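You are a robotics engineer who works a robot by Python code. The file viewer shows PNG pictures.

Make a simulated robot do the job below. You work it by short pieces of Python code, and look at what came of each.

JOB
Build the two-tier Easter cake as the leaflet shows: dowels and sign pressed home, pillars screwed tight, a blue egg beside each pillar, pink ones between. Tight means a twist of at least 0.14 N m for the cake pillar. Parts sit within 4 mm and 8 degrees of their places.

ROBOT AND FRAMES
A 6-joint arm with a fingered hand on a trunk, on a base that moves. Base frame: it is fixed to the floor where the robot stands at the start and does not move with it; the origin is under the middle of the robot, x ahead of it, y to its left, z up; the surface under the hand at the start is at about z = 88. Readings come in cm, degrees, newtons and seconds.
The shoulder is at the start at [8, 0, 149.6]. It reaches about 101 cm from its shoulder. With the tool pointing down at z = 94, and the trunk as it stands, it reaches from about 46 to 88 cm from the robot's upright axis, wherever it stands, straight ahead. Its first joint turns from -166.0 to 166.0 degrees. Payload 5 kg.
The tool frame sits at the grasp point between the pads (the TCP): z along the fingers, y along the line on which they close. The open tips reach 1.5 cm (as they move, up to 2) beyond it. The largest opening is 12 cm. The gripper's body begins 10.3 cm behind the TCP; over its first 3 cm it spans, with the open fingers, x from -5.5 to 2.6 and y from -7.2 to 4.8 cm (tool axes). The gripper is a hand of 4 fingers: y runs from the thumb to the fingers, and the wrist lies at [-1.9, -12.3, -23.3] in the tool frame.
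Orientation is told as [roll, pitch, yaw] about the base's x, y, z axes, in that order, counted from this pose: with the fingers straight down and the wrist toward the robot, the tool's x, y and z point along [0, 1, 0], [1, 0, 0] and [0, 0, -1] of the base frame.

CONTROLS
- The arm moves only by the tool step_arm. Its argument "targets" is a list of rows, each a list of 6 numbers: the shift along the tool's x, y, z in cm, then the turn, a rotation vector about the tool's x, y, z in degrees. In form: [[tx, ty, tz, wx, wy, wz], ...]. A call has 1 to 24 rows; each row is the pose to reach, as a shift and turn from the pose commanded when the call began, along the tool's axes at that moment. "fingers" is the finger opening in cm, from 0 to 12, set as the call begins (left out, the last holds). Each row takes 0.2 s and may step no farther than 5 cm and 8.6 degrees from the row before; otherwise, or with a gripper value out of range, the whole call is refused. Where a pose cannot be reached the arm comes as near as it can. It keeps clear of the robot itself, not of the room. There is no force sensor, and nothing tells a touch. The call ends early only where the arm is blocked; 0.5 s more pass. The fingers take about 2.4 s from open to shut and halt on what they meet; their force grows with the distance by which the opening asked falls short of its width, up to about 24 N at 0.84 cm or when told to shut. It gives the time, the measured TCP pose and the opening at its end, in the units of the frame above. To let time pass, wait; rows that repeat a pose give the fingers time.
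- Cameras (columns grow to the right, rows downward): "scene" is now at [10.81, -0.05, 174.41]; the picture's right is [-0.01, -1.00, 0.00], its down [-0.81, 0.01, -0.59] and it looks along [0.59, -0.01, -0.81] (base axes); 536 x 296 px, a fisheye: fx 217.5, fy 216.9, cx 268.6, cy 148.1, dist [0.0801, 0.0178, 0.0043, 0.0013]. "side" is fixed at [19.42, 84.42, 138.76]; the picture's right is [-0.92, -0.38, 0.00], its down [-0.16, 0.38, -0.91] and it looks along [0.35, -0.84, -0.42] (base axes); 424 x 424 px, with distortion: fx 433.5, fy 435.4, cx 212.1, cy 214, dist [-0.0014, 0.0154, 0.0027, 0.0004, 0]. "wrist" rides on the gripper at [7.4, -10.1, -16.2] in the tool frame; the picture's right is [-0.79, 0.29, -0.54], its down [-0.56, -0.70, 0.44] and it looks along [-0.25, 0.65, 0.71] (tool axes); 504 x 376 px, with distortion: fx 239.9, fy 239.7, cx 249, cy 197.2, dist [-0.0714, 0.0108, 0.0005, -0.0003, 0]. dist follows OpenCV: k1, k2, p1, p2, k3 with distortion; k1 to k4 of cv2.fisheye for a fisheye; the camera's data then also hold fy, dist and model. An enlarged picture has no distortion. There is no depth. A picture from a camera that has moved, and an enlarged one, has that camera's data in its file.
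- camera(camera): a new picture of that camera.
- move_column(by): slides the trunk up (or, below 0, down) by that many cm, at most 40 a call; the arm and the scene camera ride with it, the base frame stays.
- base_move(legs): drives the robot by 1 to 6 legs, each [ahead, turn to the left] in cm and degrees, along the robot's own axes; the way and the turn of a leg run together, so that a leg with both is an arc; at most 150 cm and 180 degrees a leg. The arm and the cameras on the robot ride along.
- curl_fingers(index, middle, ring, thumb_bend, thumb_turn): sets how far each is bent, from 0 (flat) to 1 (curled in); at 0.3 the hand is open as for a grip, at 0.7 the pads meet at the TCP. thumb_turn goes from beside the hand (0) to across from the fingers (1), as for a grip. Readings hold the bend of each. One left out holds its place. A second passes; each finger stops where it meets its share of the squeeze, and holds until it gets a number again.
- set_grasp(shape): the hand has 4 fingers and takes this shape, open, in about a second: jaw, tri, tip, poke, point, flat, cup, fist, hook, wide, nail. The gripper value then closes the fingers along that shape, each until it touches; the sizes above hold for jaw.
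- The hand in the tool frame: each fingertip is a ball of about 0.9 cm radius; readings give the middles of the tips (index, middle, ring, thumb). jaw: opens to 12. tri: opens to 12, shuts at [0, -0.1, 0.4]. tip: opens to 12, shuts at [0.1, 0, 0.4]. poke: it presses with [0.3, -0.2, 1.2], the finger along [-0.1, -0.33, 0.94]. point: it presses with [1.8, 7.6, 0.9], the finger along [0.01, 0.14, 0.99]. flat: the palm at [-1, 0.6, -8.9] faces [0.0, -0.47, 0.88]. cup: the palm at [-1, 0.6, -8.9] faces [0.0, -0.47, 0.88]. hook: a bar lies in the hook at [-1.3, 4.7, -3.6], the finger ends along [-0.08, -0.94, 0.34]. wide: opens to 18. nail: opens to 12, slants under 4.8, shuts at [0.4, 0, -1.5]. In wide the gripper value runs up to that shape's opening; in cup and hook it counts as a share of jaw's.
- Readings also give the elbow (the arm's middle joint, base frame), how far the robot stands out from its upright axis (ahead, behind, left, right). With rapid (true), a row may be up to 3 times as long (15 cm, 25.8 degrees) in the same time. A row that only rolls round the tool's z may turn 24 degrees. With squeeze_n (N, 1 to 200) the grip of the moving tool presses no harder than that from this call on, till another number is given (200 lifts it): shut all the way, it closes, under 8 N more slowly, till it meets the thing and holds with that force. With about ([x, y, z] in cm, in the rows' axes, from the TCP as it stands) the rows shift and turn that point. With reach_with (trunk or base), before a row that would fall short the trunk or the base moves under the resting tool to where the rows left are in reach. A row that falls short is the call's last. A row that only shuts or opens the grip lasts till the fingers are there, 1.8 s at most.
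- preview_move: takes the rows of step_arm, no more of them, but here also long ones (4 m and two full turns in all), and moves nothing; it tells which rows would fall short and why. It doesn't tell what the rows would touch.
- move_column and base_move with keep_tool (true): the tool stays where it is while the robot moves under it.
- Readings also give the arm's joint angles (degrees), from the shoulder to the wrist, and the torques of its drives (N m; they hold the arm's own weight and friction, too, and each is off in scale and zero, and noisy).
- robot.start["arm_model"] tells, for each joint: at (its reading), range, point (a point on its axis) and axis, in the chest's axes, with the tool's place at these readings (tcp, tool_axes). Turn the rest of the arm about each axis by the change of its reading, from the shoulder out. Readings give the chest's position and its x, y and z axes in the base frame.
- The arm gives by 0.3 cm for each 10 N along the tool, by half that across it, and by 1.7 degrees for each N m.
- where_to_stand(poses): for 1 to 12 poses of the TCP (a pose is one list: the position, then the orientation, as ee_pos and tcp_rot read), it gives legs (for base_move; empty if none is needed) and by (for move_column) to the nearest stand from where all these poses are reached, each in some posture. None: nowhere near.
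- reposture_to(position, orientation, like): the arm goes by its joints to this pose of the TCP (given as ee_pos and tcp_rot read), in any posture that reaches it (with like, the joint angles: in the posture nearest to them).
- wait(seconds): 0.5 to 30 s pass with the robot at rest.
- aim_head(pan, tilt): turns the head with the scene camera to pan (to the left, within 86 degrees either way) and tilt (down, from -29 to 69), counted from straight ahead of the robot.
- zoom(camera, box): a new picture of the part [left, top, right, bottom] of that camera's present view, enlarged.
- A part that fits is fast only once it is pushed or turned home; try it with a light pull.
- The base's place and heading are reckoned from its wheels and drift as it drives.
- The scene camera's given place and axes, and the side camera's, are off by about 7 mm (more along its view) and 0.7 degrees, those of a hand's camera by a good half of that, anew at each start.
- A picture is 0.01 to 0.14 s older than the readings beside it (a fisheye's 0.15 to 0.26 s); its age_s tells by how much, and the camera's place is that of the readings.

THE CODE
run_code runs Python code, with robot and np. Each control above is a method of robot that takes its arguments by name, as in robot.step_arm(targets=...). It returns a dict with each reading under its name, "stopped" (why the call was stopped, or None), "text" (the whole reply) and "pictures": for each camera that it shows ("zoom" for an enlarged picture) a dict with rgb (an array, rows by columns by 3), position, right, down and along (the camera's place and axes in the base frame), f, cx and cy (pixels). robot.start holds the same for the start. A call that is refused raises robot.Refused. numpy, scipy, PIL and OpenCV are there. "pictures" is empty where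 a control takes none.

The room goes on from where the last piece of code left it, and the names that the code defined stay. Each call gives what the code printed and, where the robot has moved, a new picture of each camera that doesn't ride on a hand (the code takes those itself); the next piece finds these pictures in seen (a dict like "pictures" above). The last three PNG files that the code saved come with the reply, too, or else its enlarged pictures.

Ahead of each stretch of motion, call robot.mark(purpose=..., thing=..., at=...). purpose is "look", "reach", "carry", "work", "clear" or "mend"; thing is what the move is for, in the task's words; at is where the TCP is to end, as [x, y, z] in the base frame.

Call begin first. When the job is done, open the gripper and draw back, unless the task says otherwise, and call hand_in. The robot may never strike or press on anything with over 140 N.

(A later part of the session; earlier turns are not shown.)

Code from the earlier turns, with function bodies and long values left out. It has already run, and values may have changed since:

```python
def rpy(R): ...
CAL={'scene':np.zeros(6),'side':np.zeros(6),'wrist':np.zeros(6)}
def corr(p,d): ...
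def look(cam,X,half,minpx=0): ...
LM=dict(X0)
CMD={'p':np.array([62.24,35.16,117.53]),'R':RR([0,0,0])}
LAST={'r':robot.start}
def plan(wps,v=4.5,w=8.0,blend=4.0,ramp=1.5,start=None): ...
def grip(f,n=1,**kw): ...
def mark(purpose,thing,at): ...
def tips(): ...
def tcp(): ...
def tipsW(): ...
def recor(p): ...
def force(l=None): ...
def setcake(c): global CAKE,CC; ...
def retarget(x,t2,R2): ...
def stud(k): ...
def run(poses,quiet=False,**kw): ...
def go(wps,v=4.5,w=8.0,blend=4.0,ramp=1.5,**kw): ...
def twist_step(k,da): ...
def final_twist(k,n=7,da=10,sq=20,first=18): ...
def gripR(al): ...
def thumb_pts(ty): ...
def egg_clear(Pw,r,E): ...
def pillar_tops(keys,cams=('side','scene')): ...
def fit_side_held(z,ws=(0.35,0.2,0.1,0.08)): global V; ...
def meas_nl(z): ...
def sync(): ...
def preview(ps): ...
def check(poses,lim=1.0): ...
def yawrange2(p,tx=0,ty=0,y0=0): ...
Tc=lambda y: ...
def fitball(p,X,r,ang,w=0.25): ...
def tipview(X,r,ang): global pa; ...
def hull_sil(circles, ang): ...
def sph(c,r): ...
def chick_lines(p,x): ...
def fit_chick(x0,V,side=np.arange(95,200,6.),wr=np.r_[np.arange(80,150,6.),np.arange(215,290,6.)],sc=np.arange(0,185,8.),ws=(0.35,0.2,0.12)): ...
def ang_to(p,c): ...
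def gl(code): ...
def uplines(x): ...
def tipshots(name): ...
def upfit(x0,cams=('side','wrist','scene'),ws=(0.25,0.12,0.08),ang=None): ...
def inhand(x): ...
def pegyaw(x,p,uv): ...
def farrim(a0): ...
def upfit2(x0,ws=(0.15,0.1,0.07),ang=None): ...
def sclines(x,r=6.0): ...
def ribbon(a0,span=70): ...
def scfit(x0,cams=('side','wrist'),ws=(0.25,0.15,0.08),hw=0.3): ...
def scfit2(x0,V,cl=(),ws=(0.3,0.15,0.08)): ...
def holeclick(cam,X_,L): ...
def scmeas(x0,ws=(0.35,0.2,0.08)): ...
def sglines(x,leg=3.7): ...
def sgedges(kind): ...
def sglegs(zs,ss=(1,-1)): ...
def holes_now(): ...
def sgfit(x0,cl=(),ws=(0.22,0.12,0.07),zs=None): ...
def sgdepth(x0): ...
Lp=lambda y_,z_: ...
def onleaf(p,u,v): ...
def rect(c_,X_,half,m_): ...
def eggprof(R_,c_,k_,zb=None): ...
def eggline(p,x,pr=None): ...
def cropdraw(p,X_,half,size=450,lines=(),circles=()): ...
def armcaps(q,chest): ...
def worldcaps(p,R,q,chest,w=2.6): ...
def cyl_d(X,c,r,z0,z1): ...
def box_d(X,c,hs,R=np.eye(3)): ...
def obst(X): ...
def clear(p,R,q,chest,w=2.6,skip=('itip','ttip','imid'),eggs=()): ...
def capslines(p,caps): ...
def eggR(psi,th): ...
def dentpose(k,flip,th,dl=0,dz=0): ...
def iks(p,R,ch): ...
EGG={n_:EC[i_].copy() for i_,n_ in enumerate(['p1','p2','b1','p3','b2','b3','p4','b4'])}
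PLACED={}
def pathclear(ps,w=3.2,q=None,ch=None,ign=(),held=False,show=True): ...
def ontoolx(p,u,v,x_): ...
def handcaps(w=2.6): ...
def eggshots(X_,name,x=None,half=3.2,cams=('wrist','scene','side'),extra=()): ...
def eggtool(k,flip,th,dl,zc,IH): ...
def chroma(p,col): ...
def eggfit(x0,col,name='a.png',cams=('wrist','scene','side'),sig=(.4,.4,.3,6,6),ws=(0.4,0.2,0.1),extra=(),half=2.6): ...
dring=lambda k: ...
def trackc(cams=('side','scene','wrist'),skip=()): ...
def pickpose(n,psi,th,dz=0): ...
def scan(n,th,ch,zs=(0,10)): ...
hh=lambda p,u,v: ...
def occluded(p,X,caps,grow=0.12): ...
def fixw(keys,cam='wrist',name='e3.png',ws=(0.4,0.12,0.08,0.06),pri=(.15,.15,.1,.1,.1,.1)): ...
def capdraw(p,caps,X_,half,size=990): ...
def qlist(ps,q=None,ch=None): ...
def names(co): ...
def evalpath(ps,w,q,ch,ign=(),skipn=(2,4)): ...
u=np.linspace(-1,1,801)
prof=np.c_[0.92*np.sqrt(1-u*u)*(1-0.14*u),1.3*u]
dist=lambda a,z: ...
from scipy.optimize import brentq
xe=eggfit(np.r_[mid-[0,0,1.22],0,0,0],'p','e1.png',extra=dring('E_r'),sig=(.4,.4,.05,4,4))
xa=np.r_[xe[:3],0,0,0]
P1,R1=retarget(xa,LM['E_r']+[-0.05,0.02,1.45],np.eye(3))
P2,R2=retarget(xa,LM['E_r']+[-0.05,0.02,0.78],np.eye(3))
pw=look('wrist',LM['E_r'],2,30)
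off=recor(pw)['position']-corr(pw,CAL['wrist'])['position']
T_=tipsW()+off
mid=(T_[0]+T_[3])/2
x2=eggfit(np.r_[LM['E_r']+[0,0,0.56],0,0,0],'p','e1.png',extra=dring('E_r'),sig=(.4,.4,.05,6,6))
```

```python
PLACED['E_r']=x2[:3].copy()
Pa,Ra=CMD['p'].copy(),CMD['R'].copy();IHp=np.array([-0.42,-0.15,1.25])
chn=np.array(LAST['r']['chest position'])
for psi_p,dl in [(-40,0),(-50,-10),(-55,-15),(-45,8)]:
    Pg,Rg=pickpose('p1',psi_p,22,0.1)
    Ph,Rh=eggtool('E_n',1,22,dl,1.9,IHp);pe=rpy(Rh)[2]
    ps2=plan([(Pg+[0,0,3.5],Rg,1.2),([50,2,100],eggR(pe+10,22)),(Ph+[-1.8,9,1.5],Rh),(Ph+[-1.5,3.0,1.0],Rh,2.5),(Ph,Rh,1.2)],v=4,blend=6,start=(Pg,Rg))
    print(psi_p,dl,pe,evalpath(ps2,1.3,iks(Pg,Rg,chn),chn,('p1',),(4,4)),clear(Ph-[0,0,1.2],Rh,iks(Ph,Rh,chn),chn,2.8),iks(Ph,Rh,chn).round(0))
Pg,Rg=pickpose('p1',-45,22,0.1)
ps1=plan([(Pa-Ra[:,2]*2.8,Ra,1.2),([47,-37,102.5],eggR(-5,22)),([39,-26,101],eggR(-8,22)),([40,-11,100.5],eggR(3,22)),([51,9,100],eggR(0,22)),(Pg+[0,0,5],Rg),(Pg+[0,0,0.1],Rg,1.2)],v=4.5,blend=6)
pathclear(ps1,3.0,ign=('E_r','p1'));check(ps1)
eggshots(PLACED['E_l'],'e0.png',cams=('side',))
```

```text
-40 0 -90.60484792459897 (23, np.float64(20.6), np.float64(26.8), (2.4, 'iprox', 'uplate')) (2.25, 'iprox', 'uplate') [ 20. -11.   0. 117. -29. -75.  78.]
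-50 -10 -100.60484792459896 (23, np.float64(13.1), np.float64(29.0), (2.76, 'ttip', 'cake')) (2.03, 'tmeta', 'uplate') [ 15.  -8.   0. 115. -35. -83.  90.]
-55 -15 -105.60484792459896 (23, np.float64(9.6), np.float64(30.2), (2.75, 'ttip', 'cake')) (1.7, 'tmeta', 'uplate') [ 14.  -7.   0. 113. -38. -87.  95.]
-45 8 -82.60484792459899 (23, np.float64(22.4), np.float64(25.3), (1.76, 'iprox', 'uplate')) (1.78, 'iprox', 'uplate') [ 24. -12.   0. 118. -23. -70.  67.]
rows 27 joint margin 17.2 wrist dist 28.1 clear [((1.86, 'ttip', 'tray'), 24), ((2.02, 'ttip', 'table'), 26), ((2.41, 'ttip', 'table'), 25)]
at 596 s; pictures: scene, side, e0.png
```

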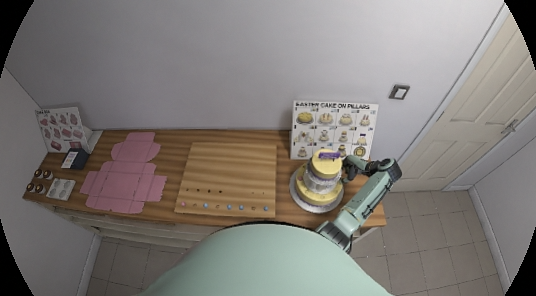

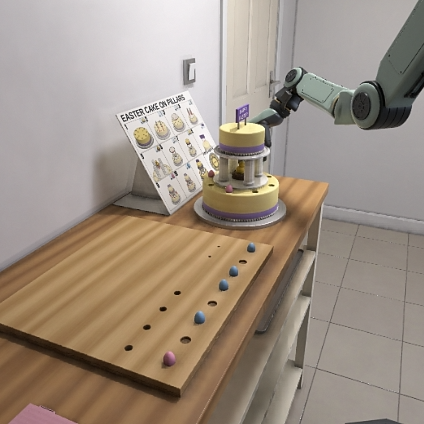

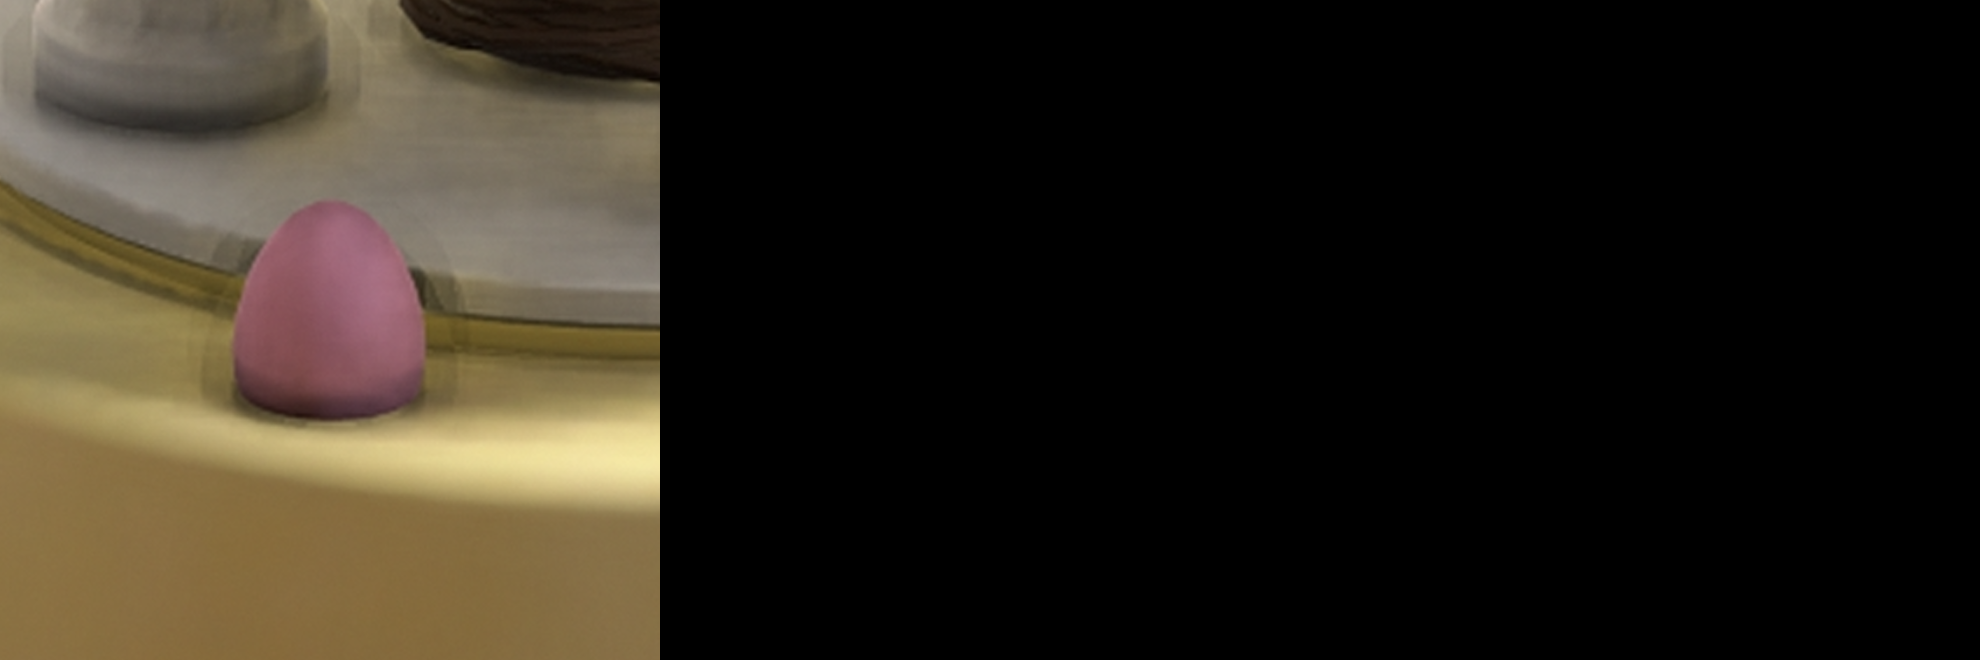

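```python
Pg,Rg=pickpose('p1',-48,22,0.1)
Ph,Rh=eggtool('E_n',1,22,-8,1.9,IHp);pe=rpy(Rh)[2]
psA=plan([(Pa-Ra[:,2]*2.8,Ra,1.2),([49,-36.5,102.5],eggR(-5,22)),([42,-31,102],eggR(-8,22))],v=4.5,blend=4)
psB=plan([([39,-22,101],eggR(-5,22)),([40.5,-10,100.5],eggR(5,22)),([52,9,100],eggR(2,22)),(Pg+[0,0,5],Rg),(Pg+[0,0,0.1],Rg,1.2)],v=4.5,blend=6,start=psA[-1])
ps2=plan([(Pg+[0,0,3.5],Rg,1.2),([50,2,100],eggR(pe+10,22)),(Ph+[-1.5,9,1.5],Rh),(Ph+[-1.2,3.0,1.0],Rh,2.5),(Ph,Rh,1.2)],v=4,blend=6,start=(Pg,Rg))
pathclear(psA+psB,3.0,ign=('E_r','p1'));print(evalpath(psA+psB,3.0,np.array(LAST['r']['joint angles']),chn,('E_r','p1'),(2,5)));check(psA+psB);preview(psA+psB+ps2)
mark('reach','pink egg',Pg)
run(psA,fingers=3.2)
fixw(['E_nr','E_n'],ws=(0.4,0.12,0.08),pri=(.2,.2,.15,.07,.07,.07))
trackc(cams=('side','scene'))
x2=eggfit(np.r_[LM['E_r']+[0,0,0.56],0,0,0],'p','e1.png',extra=dring('E_r'),sig=(.1,.1,.05,8,8),cams=('wrist','scene'));print(x2[:3]-LM['E_r'])
```

```text
rows 29 joint margin 16.8 wrist dist 29.0 clear [((1.84, 'ttip', 'tray'), 26), ((2.02, 'ttip', 'table'), 28), ((2.4, 'ttip', 'table'), 27)]
(29, np.float64(16.8), np.float64(29.0), (2.84, 'iprox', 'uplate'))
t 598.2 ee [42.2, -31.4, 102.01] [21.7, -0.1, -8.0] d [ 0.2  -0.4   0.01] [-0.31 -0.06 -0.  ] w 3.16 
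station [ 0.01 -0.16  0.02 -0.    0.    0.05] [('E_nr', 60), ('E_n', 60)] 0.003945031302200983
cake [ 55.51 -22.59   0.65] change [-0.01 -0.01 -0.1 ] n {'side': 4, 'scene': 4} maxres 0.031
egg [ 55.36 -31.42  97.12   0.55   2.02] sd [0.04 0.01 0.05 0.97 1.57] [('wrist', 44, 0.004), ('scene', 22, 0.008)]
[-0.05 -0.02  0.6 ]
at 598 s; pictures: scene, side, e3.png, e1.png
```

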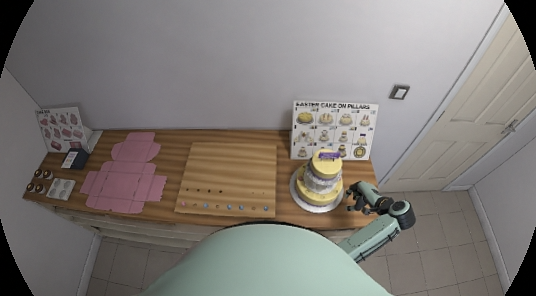

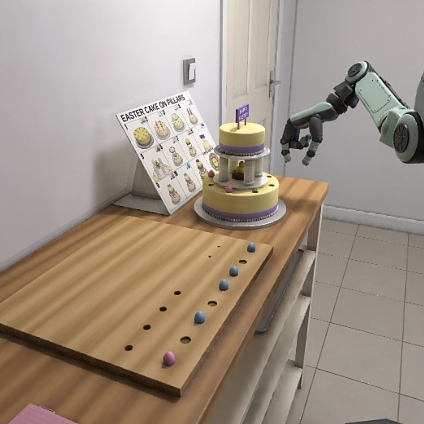

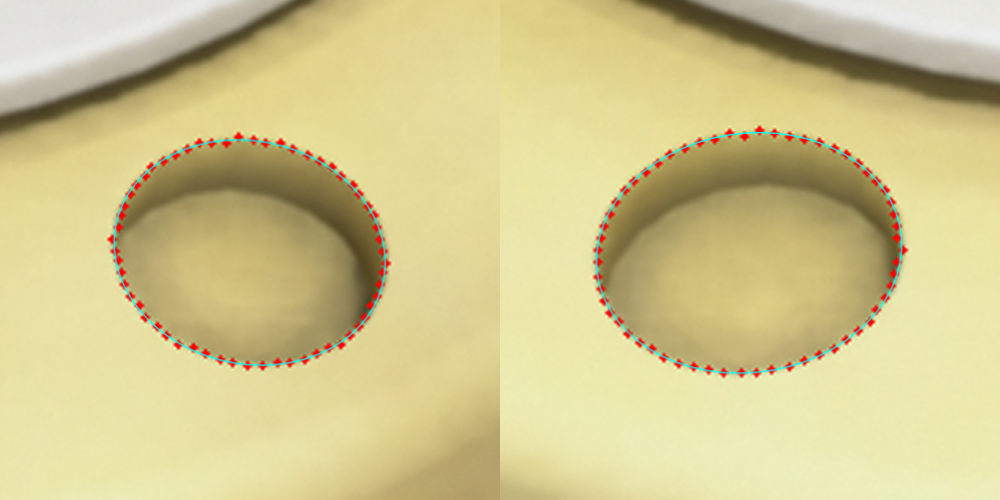

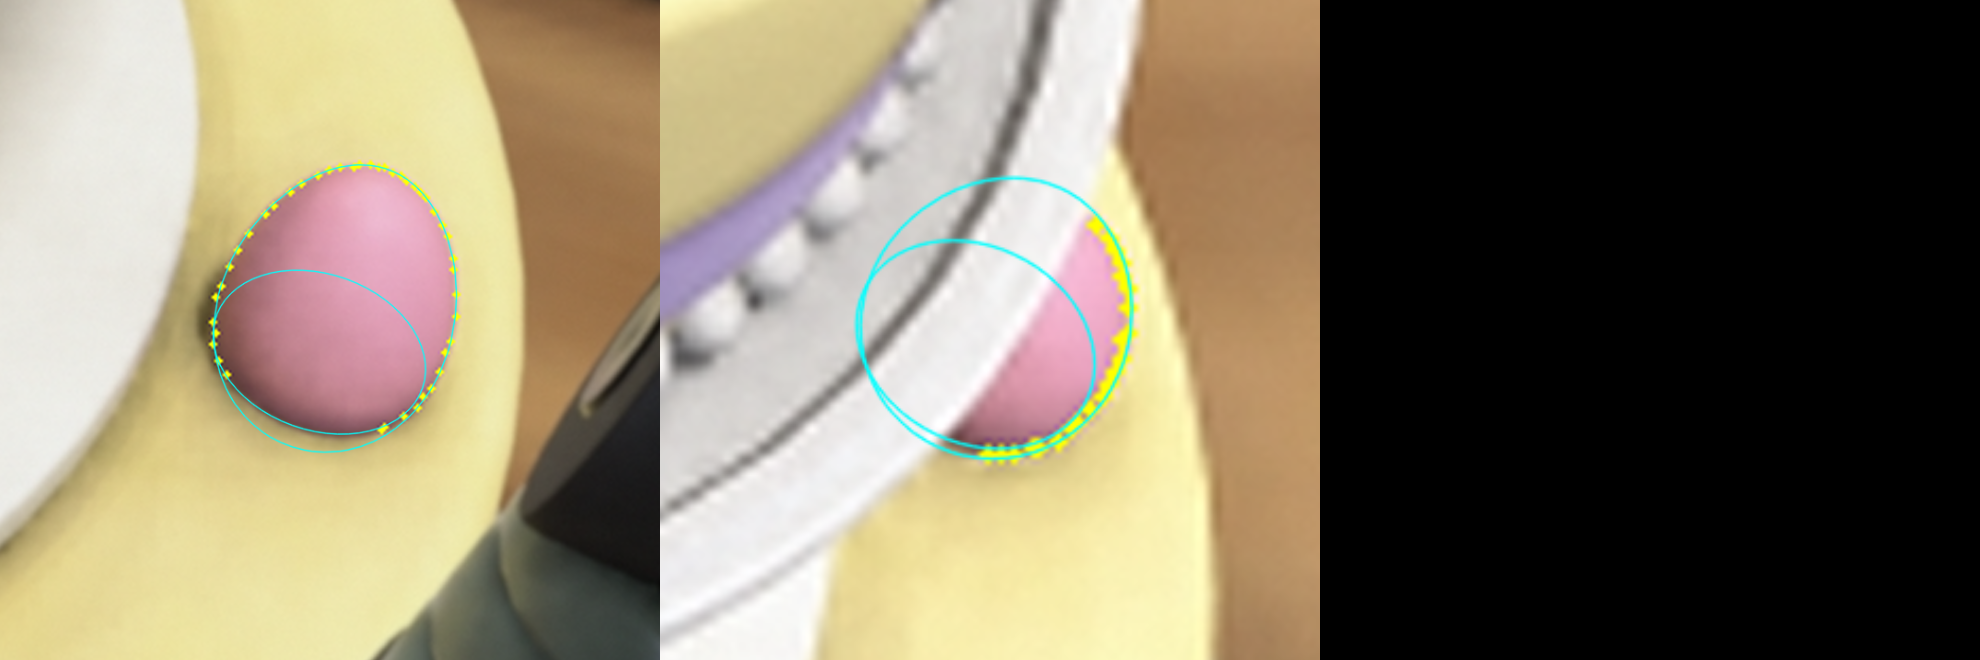

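```python
run(check(psB))
print(force()[0],tipsW())
V_=eggshots(EGG['p1'],'e0.png')
xe=eggfit(np.r_[EGG['p1'],0,0,0],'p','e1.png',sig=(.4,.4,.02,.5,.5),cams=('wrist',));print((xe[:3]-tcp()[0])@tcp()[1],tips())
```

```text
t 603.0 ee [45.4, 39.11, 91.42] [22.1, -0.3, -47.8] d [ 0.11 -0.04 -0.16] [-0.16 -0.28  0.2 ] w 3.16 
[ 0.31 -0.26 -0.31] [[47.28 37.45 90.97]
 [42.8  37.43 96.15]
 [40.73 35.98 96.18]
 [43.77 41.16 91.01]]
egg [45.43 39.3  90.22  0.07  0.01] sd [0.01 0.01 0.02 0.5  0.49] [('wrist', 39, 0.005)]
[-0.31 -0.13  1.17] [[ 0.08  2.49  0.53]
 [-1.05 -0.48 -5.53]
 [-3.36 -0.8  -6.51]
 [ 0.01 -2.61  0.43]]
at 603 s; pictures: scene, side, e0.png, e1.png
```

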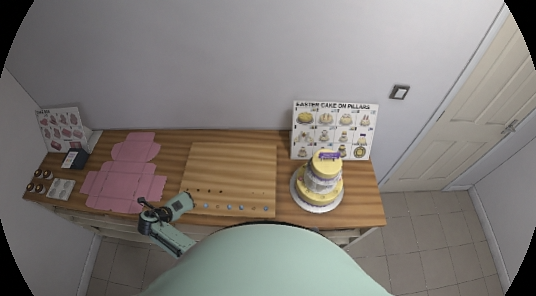

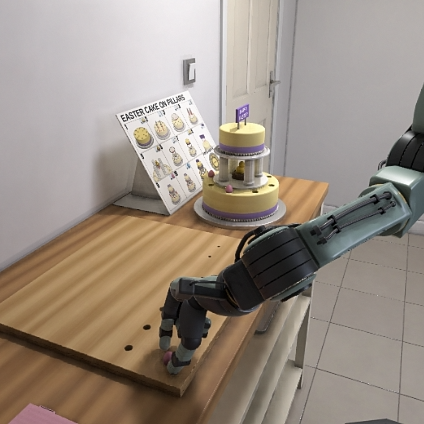

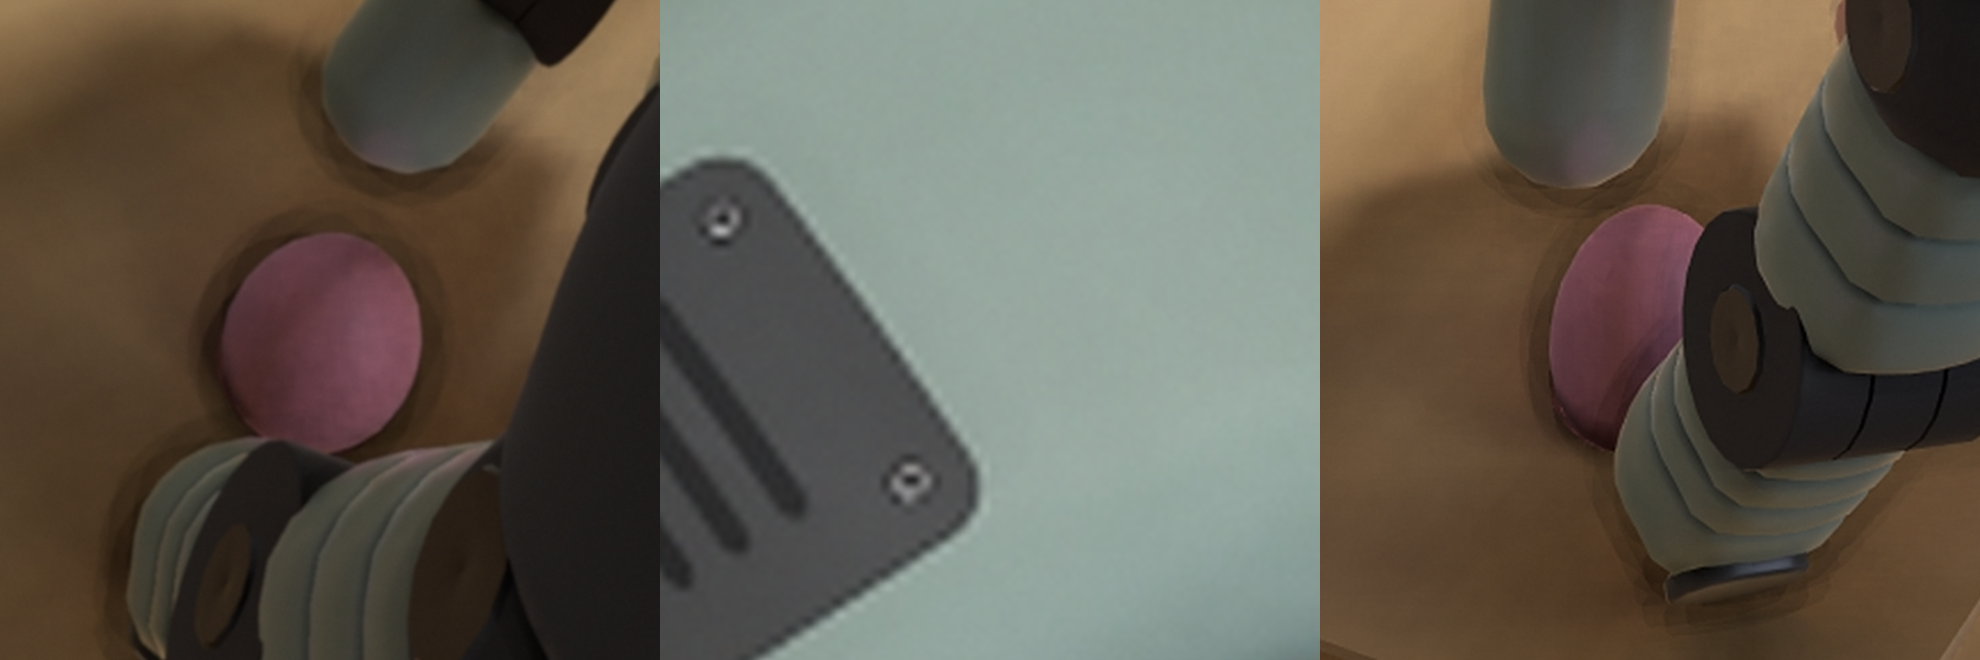

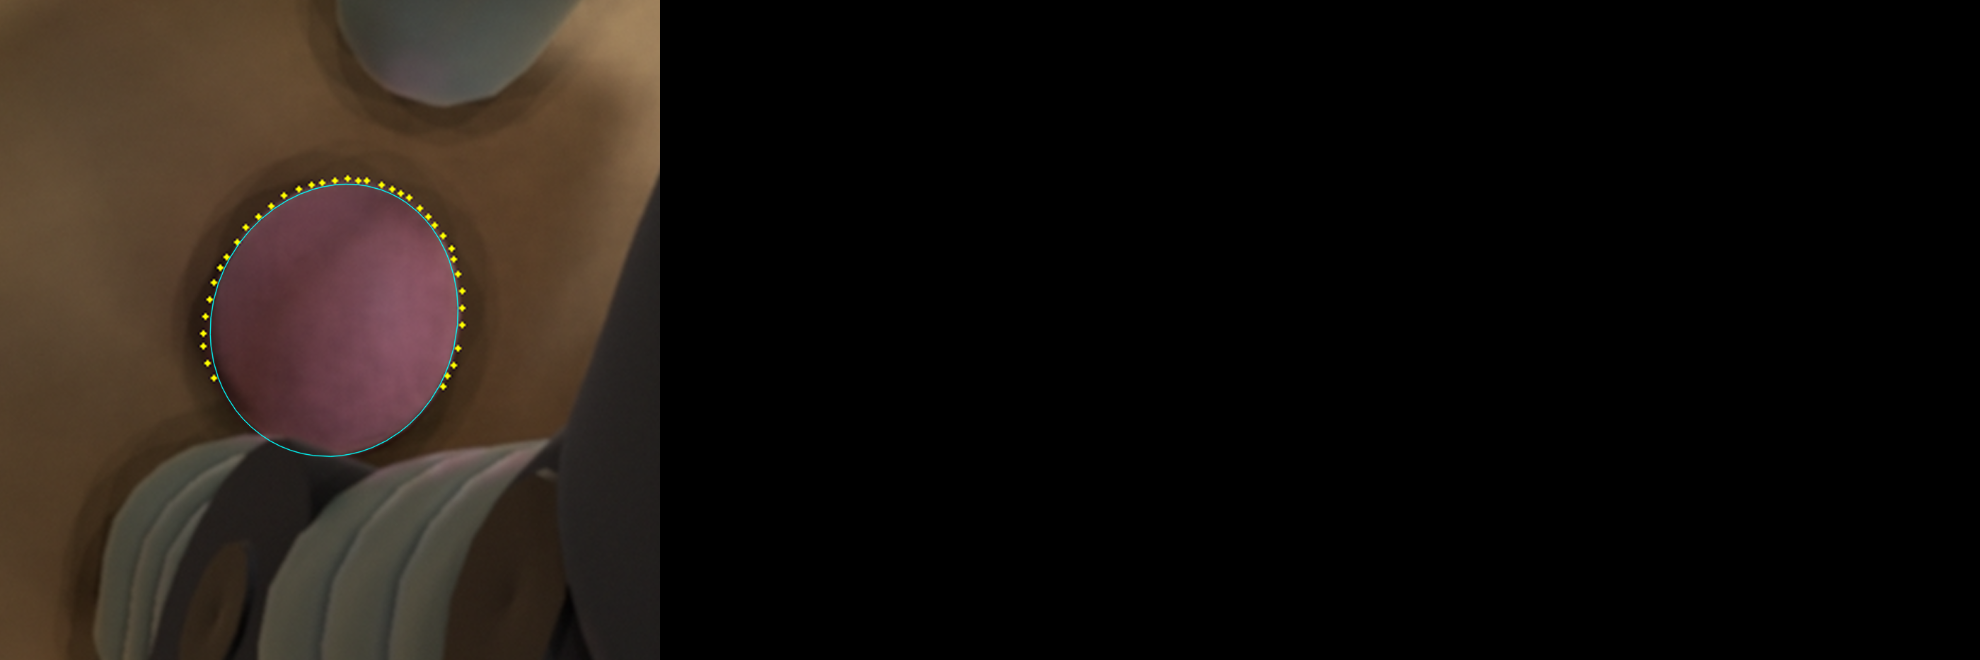

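```python
def hx(R): v=R[:,0].copy();v[2]=0;return v/np.linalg.norm(v)
Pg=CMD['p']-0.22*hx(Rg)
run([(Pg,Rg)]*5,fingers=0.65,squeeze_n=3)
print(force()[0],tipsW(),tips())
xe=eggfit(np.r_[EGG['p1'],0,0,0],'p','e1.png',sig=(.4,.4,.02,3,3),cams=('wrist','side'));print((xe[:3]-tcp()[0])@tcp()[1])
```

```text
t 604.4 ee [45.16, 38.98, 91.35] [22.0, -0.5, -47.8] d [ 0.04 -0.03 -0.23] [-0.37 -0.34  0.2 ] w 1.1 
[ 0.12 -0.57  0.05] [[46.47 38.05 90.99]
 [42.45 37.01 96.62]
 [40.37 35.67 96.66]
 [44.17 40.22 90.99]] [[ 0.18  1.57  0.48]
 [-1.11 -0.31 -6.14]
 [-3.36 -0.72 -7.09]
 [-0.04 -1.59  0.36]]
egg [45.34 39.35 90.29 -0.57  3.29] sd [0.02 0.02 0.04 2.15 2.94] [('wrist', 26, 0.007), ('side', 23, 0.004)]
[-0.04 -0.16  1.13]
at 604 s; pictures: scene, side, e1.png
```

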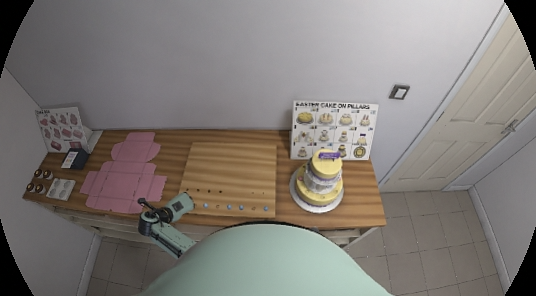

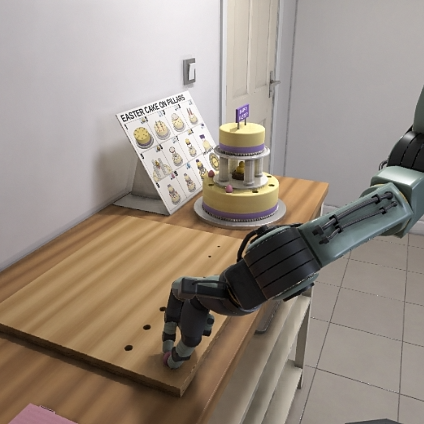

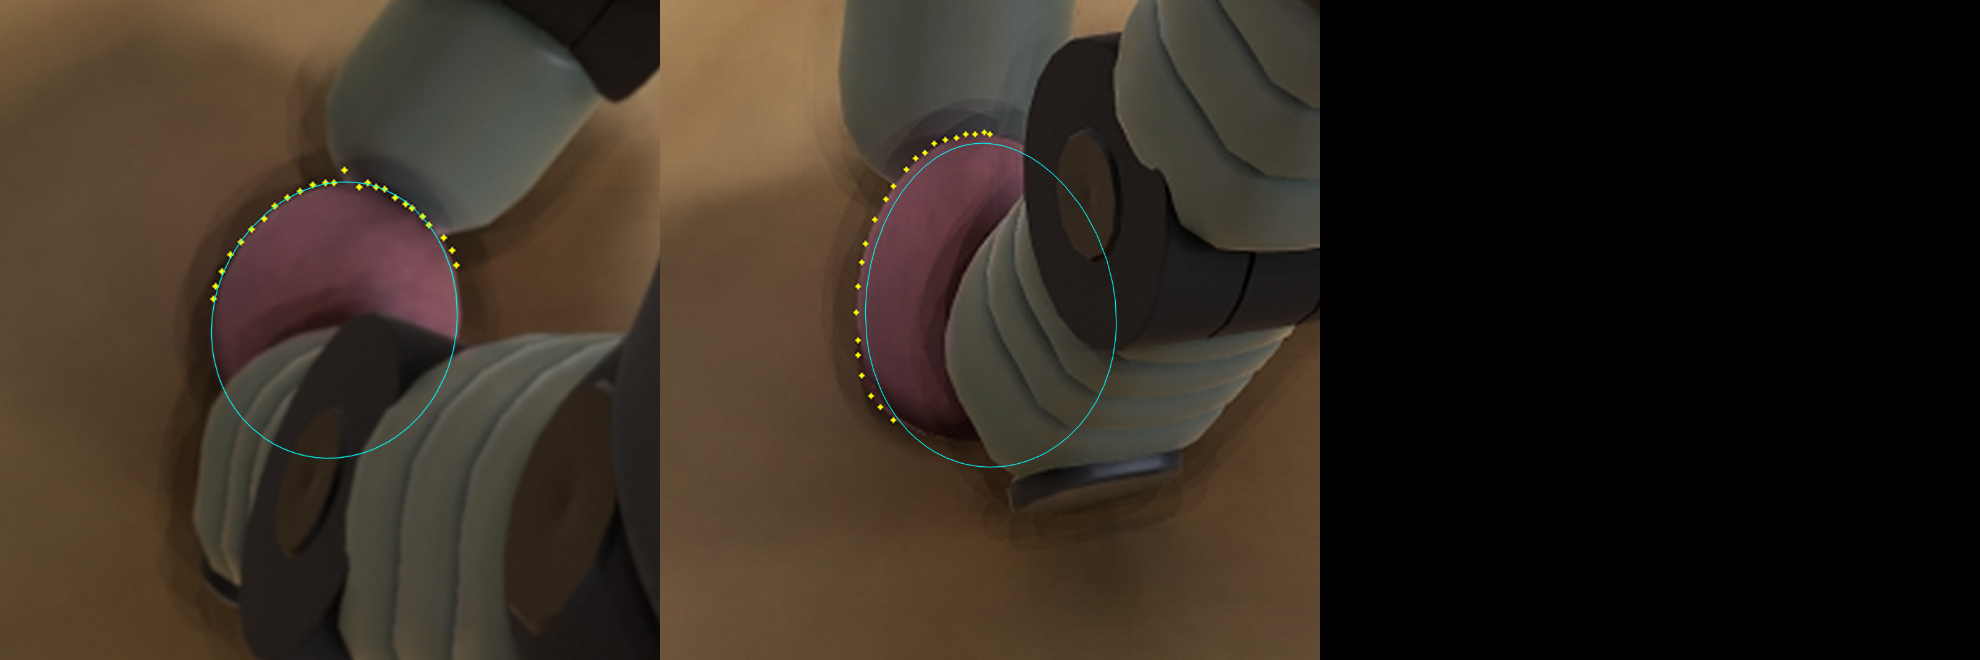

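```python
IHe=(xe[:3]-[0,0,0.07]-CMD['p'])@CMD['R']; e0=EGG.pop('p1')
Ph,Rh=eggtool('E_n',1,22,-8,1.9,IHe)
mark('carry','pink egg',Ph)
go([(Pg+[0,0,2.0],Rg,0.8)])
xe=eggfit(np.r_[CMD['p']+CMD['R']@IHe,0,0,0],'p','e1.png',sig=(.3,.3,.2,6,6),cams=('wrist','side'));print(IHe,(xe[:3]-CMD['p'])@CMD['R'])
ps2=plan([(Pg+[0,-0.5,4.5],Rg,2.5),([50,2,100],eggR(pe+10,22)),(Ph+[-1.5,9,1.5],Rh),(Ph+[-1.2,3.0,1.0],Rh,2.5),(Ph,Rh,1.2)],v=4,blend=6)
pathclear(ps2,1.2);check(ps2);print('ok')
```

```text
t 605.5 ee [45.1, 38.93, 93.53] [22.0, -0.5, -47.8] d [-0.02 -0.08 -0.05] [-0.37 -0.34  0.2 ] w 1.1 
egg [45.46 39.07 92.06 -3.64  0.15] sd [0.02 0.02 0.04 2.11 2.41] [('wrist', 26, 0.009), ('side', 26, 0.007)]
[-0.15 -0.11  1.41] [-0.3   0.18  1.52]
rows 21 joint margin 14.5 wrist dist 28.5 clear [((2.14, 'ttip', 'cake'), 18), ((2.16, 'tprox', 'uplate'), 20), ((2.32, 'tprox', 'uplate'), 19)]
ok
at 606 s; pictures: scene, side, e1.png
```

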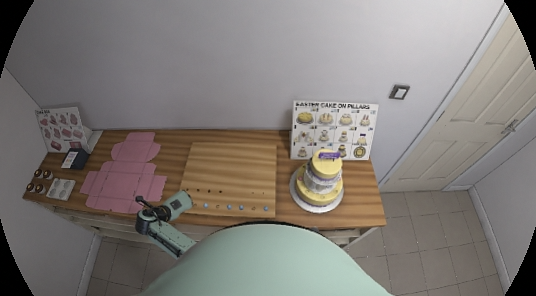

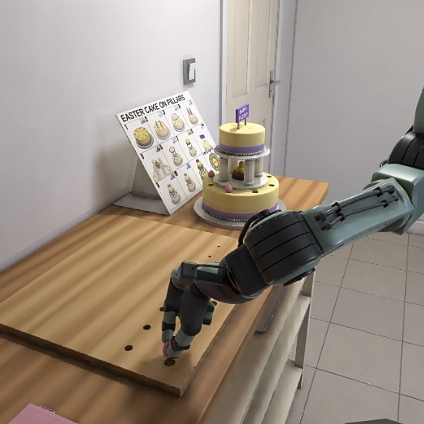

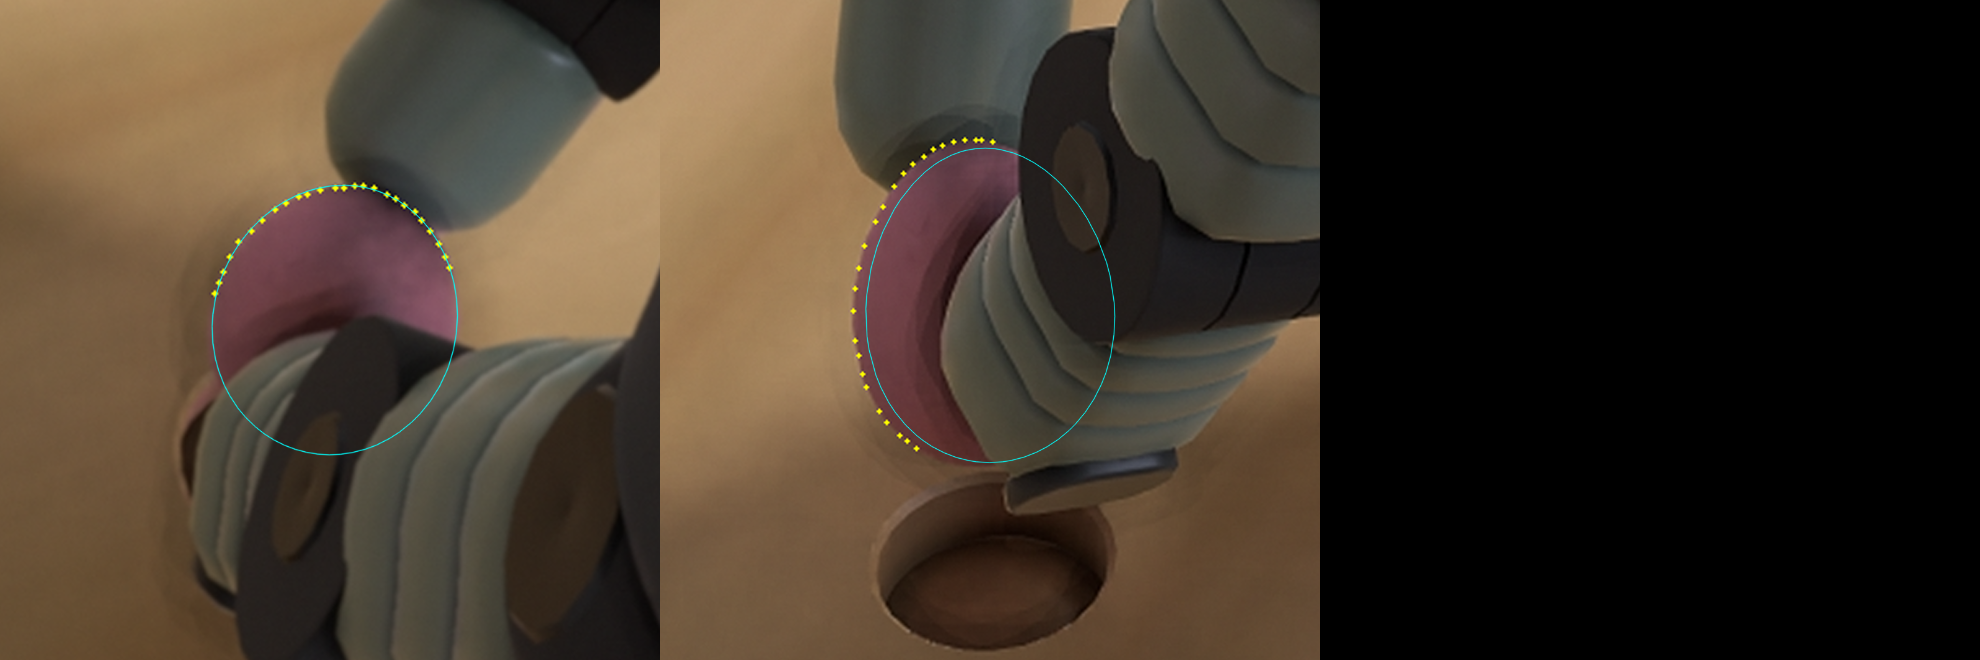

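```python
run(ps2)
print(force()[0])
trackc(cams=('side','scene'),skip=('E_n',))
fixw(['E_nr','E_nl'],ws=(0.4,0.12,0.08),pri=(.2,.2,.15,.07,.07,.07))
xe=eggfit(np.r_[LM['E_n']+[0,0,1.9],0,0,0],'p','e1.png',extra=dring('E_n'));print(xe[:3]-LM['E_n'])
```

```text
t 610.0 ee [46.31, -22.72, 99.99] [22.1, 0.0, -98.4] d [ 0.01 -0.19  0.2 ] [-0.01 -0.1   0.3 ] w 1.1 
[-0.05 -0.25 -0.91]
cake [ 55.53 -22.58   0.76] change [0.02 0.   0.12] n {'side': 2, 'scene': 0} maxres 0.005
station [ 0.09  0.   -0.04 -0.    0.01  0.01] [('E_nr', 15), ('E_nl', 8)] 0.03921831067017653
egg [ 46.77 -22.79  98.58   6.13  -3.05] sd [0.01 0.05 0.07 2.53 1.46] [('wrist', 29, 0.003), ('scene', 0, None), ('side', 6, 0.044)]
[ 0.05 -0.3   2.05]
at 610 s; pictures: scene, side, e3.png, e1.png
```

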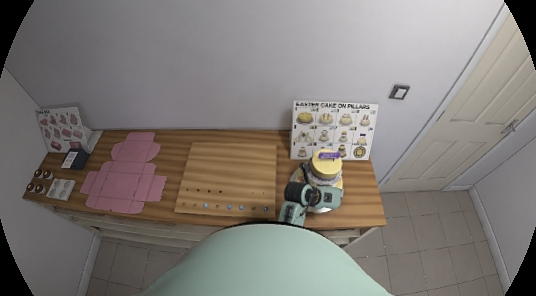

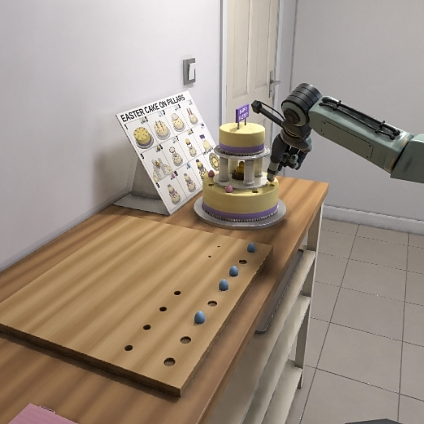

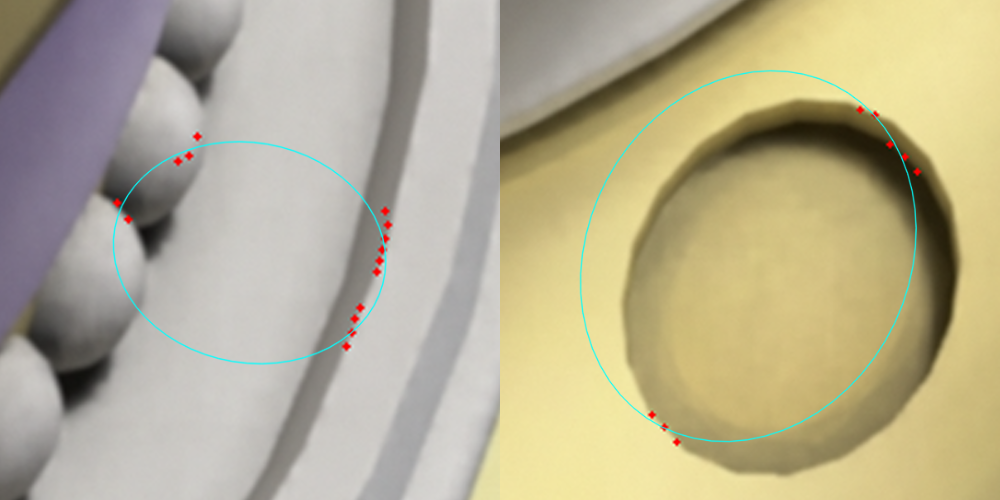

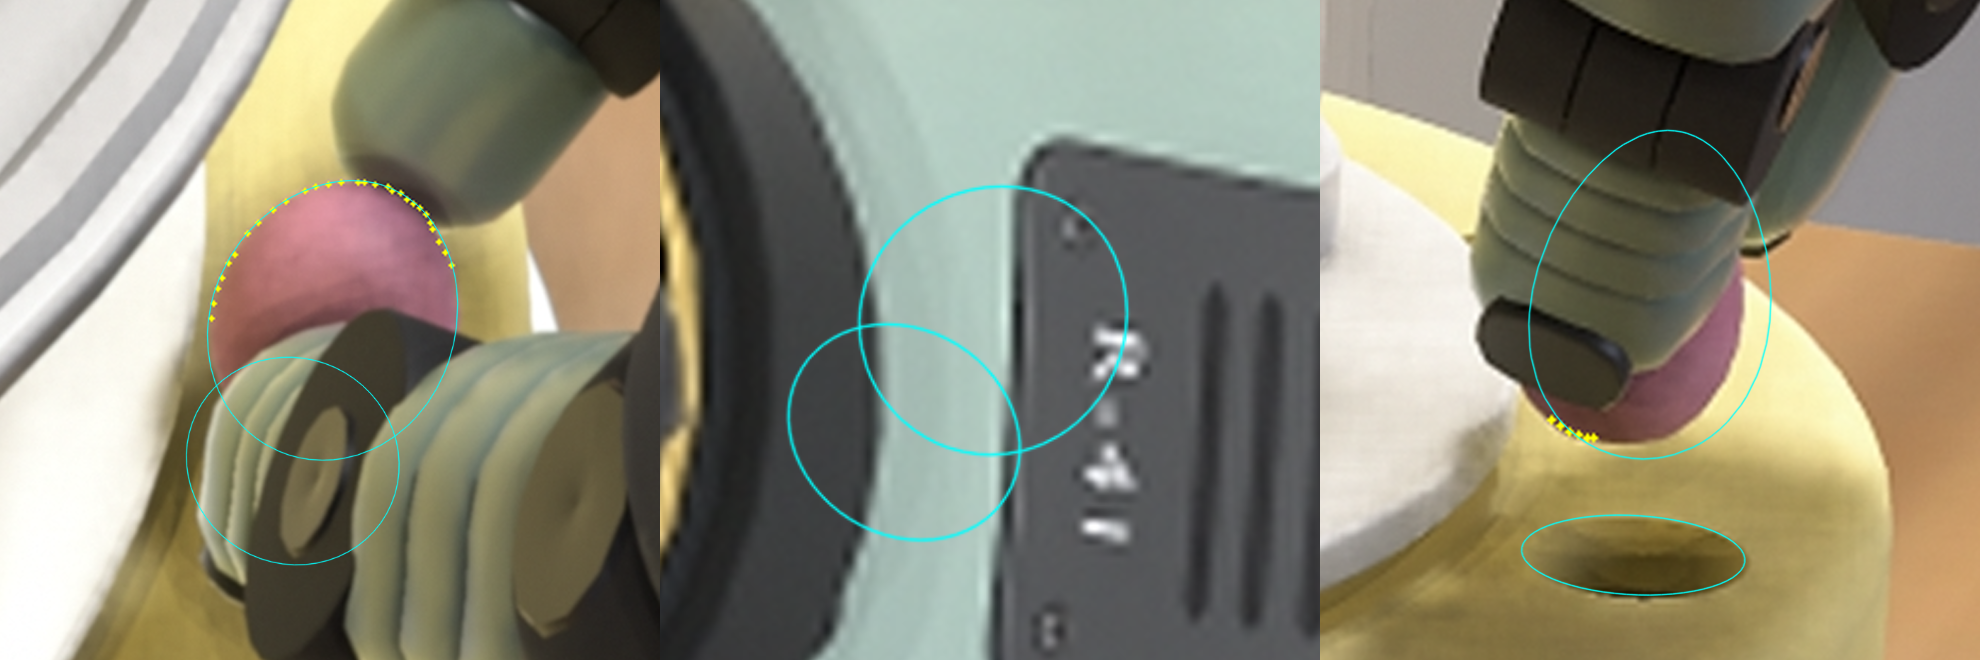

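```python
setcake(np.array([55.518,-22.58,0.72]))
fixw(['E_nl'],ws=(0.4,0.12,0.08),pri=(.2,.2,.15,.07,.07,.07))
FREE={'side':lambda X:(X[:,2]>LM['E_n'][2]+2.0)|((X[:,2]>LM['E_n'][2]+1.3)&(X[:,0]>46.7))}
xe=eggfit(np.r_[LM['E_n']+[0.1,0,2.1],0,0,0],'p','e1.png',extra=dring('E_n'),cams=('wrist','side'));print(xe[:3]-LM['E_n']);FREE={}
```

```text
station [-0.11 -0.18 -0.08  0.   -0.01  0.  ] [('E_nl', 58)] 0.005718068749495569
egg [ 47.01 -22.87  98.66   6.86   0.41] sd [0.01 0.03 0.03 3.03 2.04] [('wrist', 32, 0.004), ('side', 18, 0.009)]
[ 0.3  -0.38  2.14]
at 610 s; pictures: e3.png, e1.png
```

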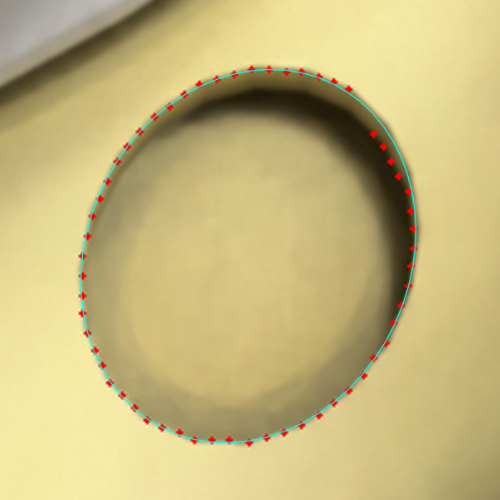

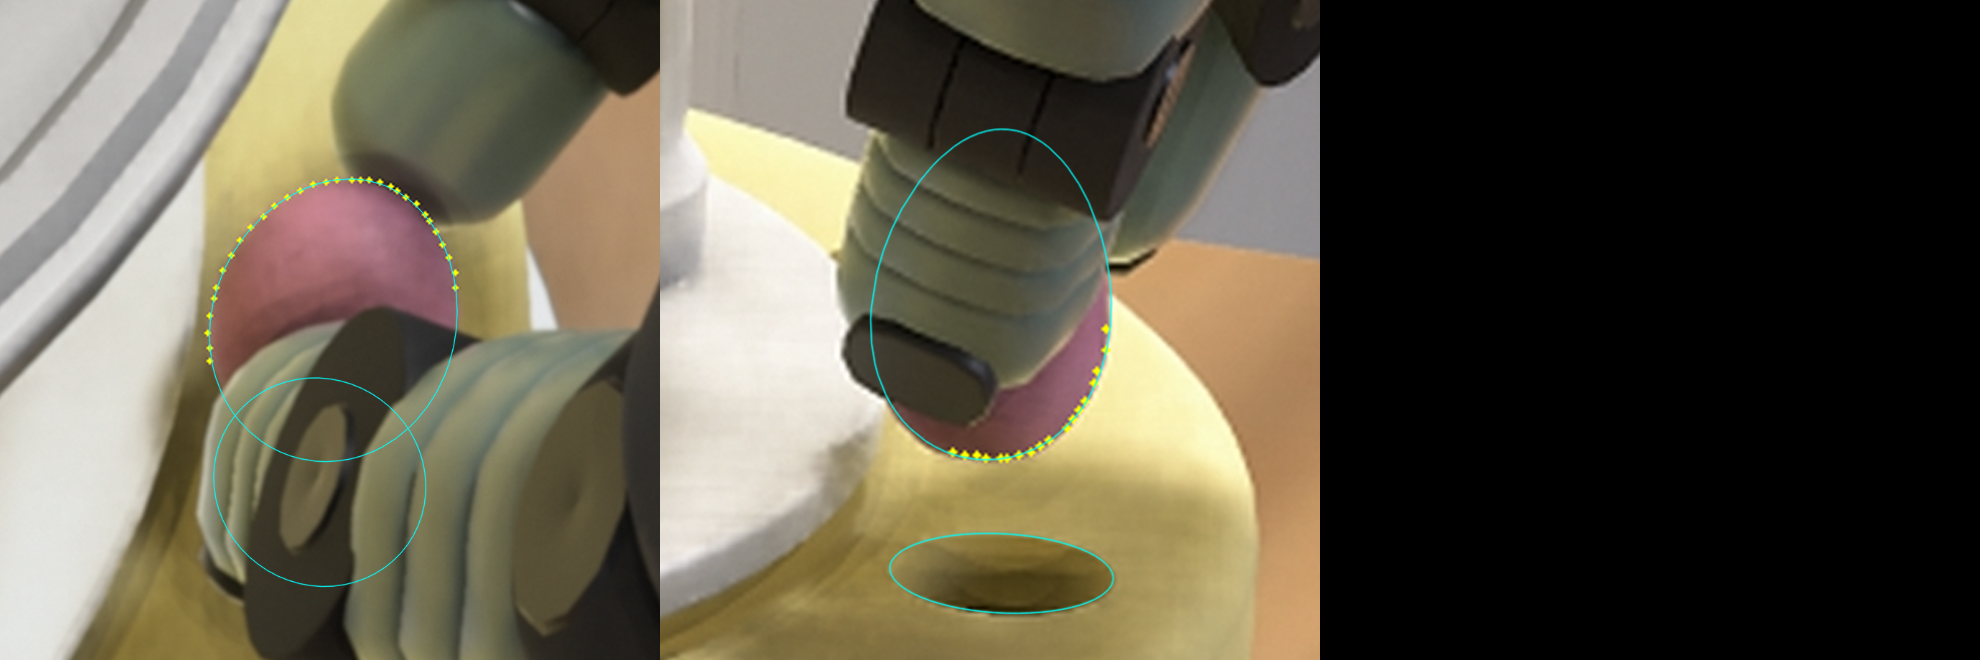

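```python
def lower_egg(k,xe,fr=0.65,zf=0.68,col='p',keys=(),cams=('wrist','side','scene')):
    xa=xe.copy();xa[3:]*=fr
    P1,R1=retarget(xa,LM[k]+[0,0,1.5],np.eye(3));P2,R2=retarget(xa,LM[k]+[0,0,zf],np.eye(3))
    c=pathclear([(P1,R1),(P2,R2)],1.2)
    assert c and c[0]>0.3
    go([(P1,R1,0.5),(P2,R2,0.3)],blend=0.3)
    print(force()[0])
    if keys: fixw(list(keys),ws=(0.4,0.12,0.08),pri=(.2,.2,.15,.07,.07,.07))
    x2=eggfit(np.r_[LM[k]+[0,0,zf],0,0,0],col,'e1.png',extra=dring(k),sig=(.2,.2,.1,4,4),cams=cams);print(x2[:3]-LM[k]);return x2
x2=lower_egg('E_n',xe,keys=['E_nl'],cams=('wrist','side'))
```

```text
rows 2 joint margin 33.1 wrist dist 30.2 clear [((1.81, 'tprox', 'cake'), 1), ((2.63, 'tprox', 'cake'), 0)]
t 611.5 ee [46.08, -22.23, 98.6] [23.0, -4.5, -98.5] d [ 0.09 -0.17  0.3 ] [-0.14 -0.04  0.24] w 1.1 
[-2.02  1.48  2.26]
station [-0.16 -0.1  -0.04  0.   -0.01  0.  ] [('E_nl', 59)] 0.004030186939013674
egg [ 46.73 -22.41  97.21   1.7    0.54] sd [0.01 0.05 0.05 3.06 2.18] [('wrist', 30, 0.005), ('side', 3, 0.003)]
[0.02 0.07 0.69]
at 611 s; pictures: scene, side, e3.png, e1.png
```

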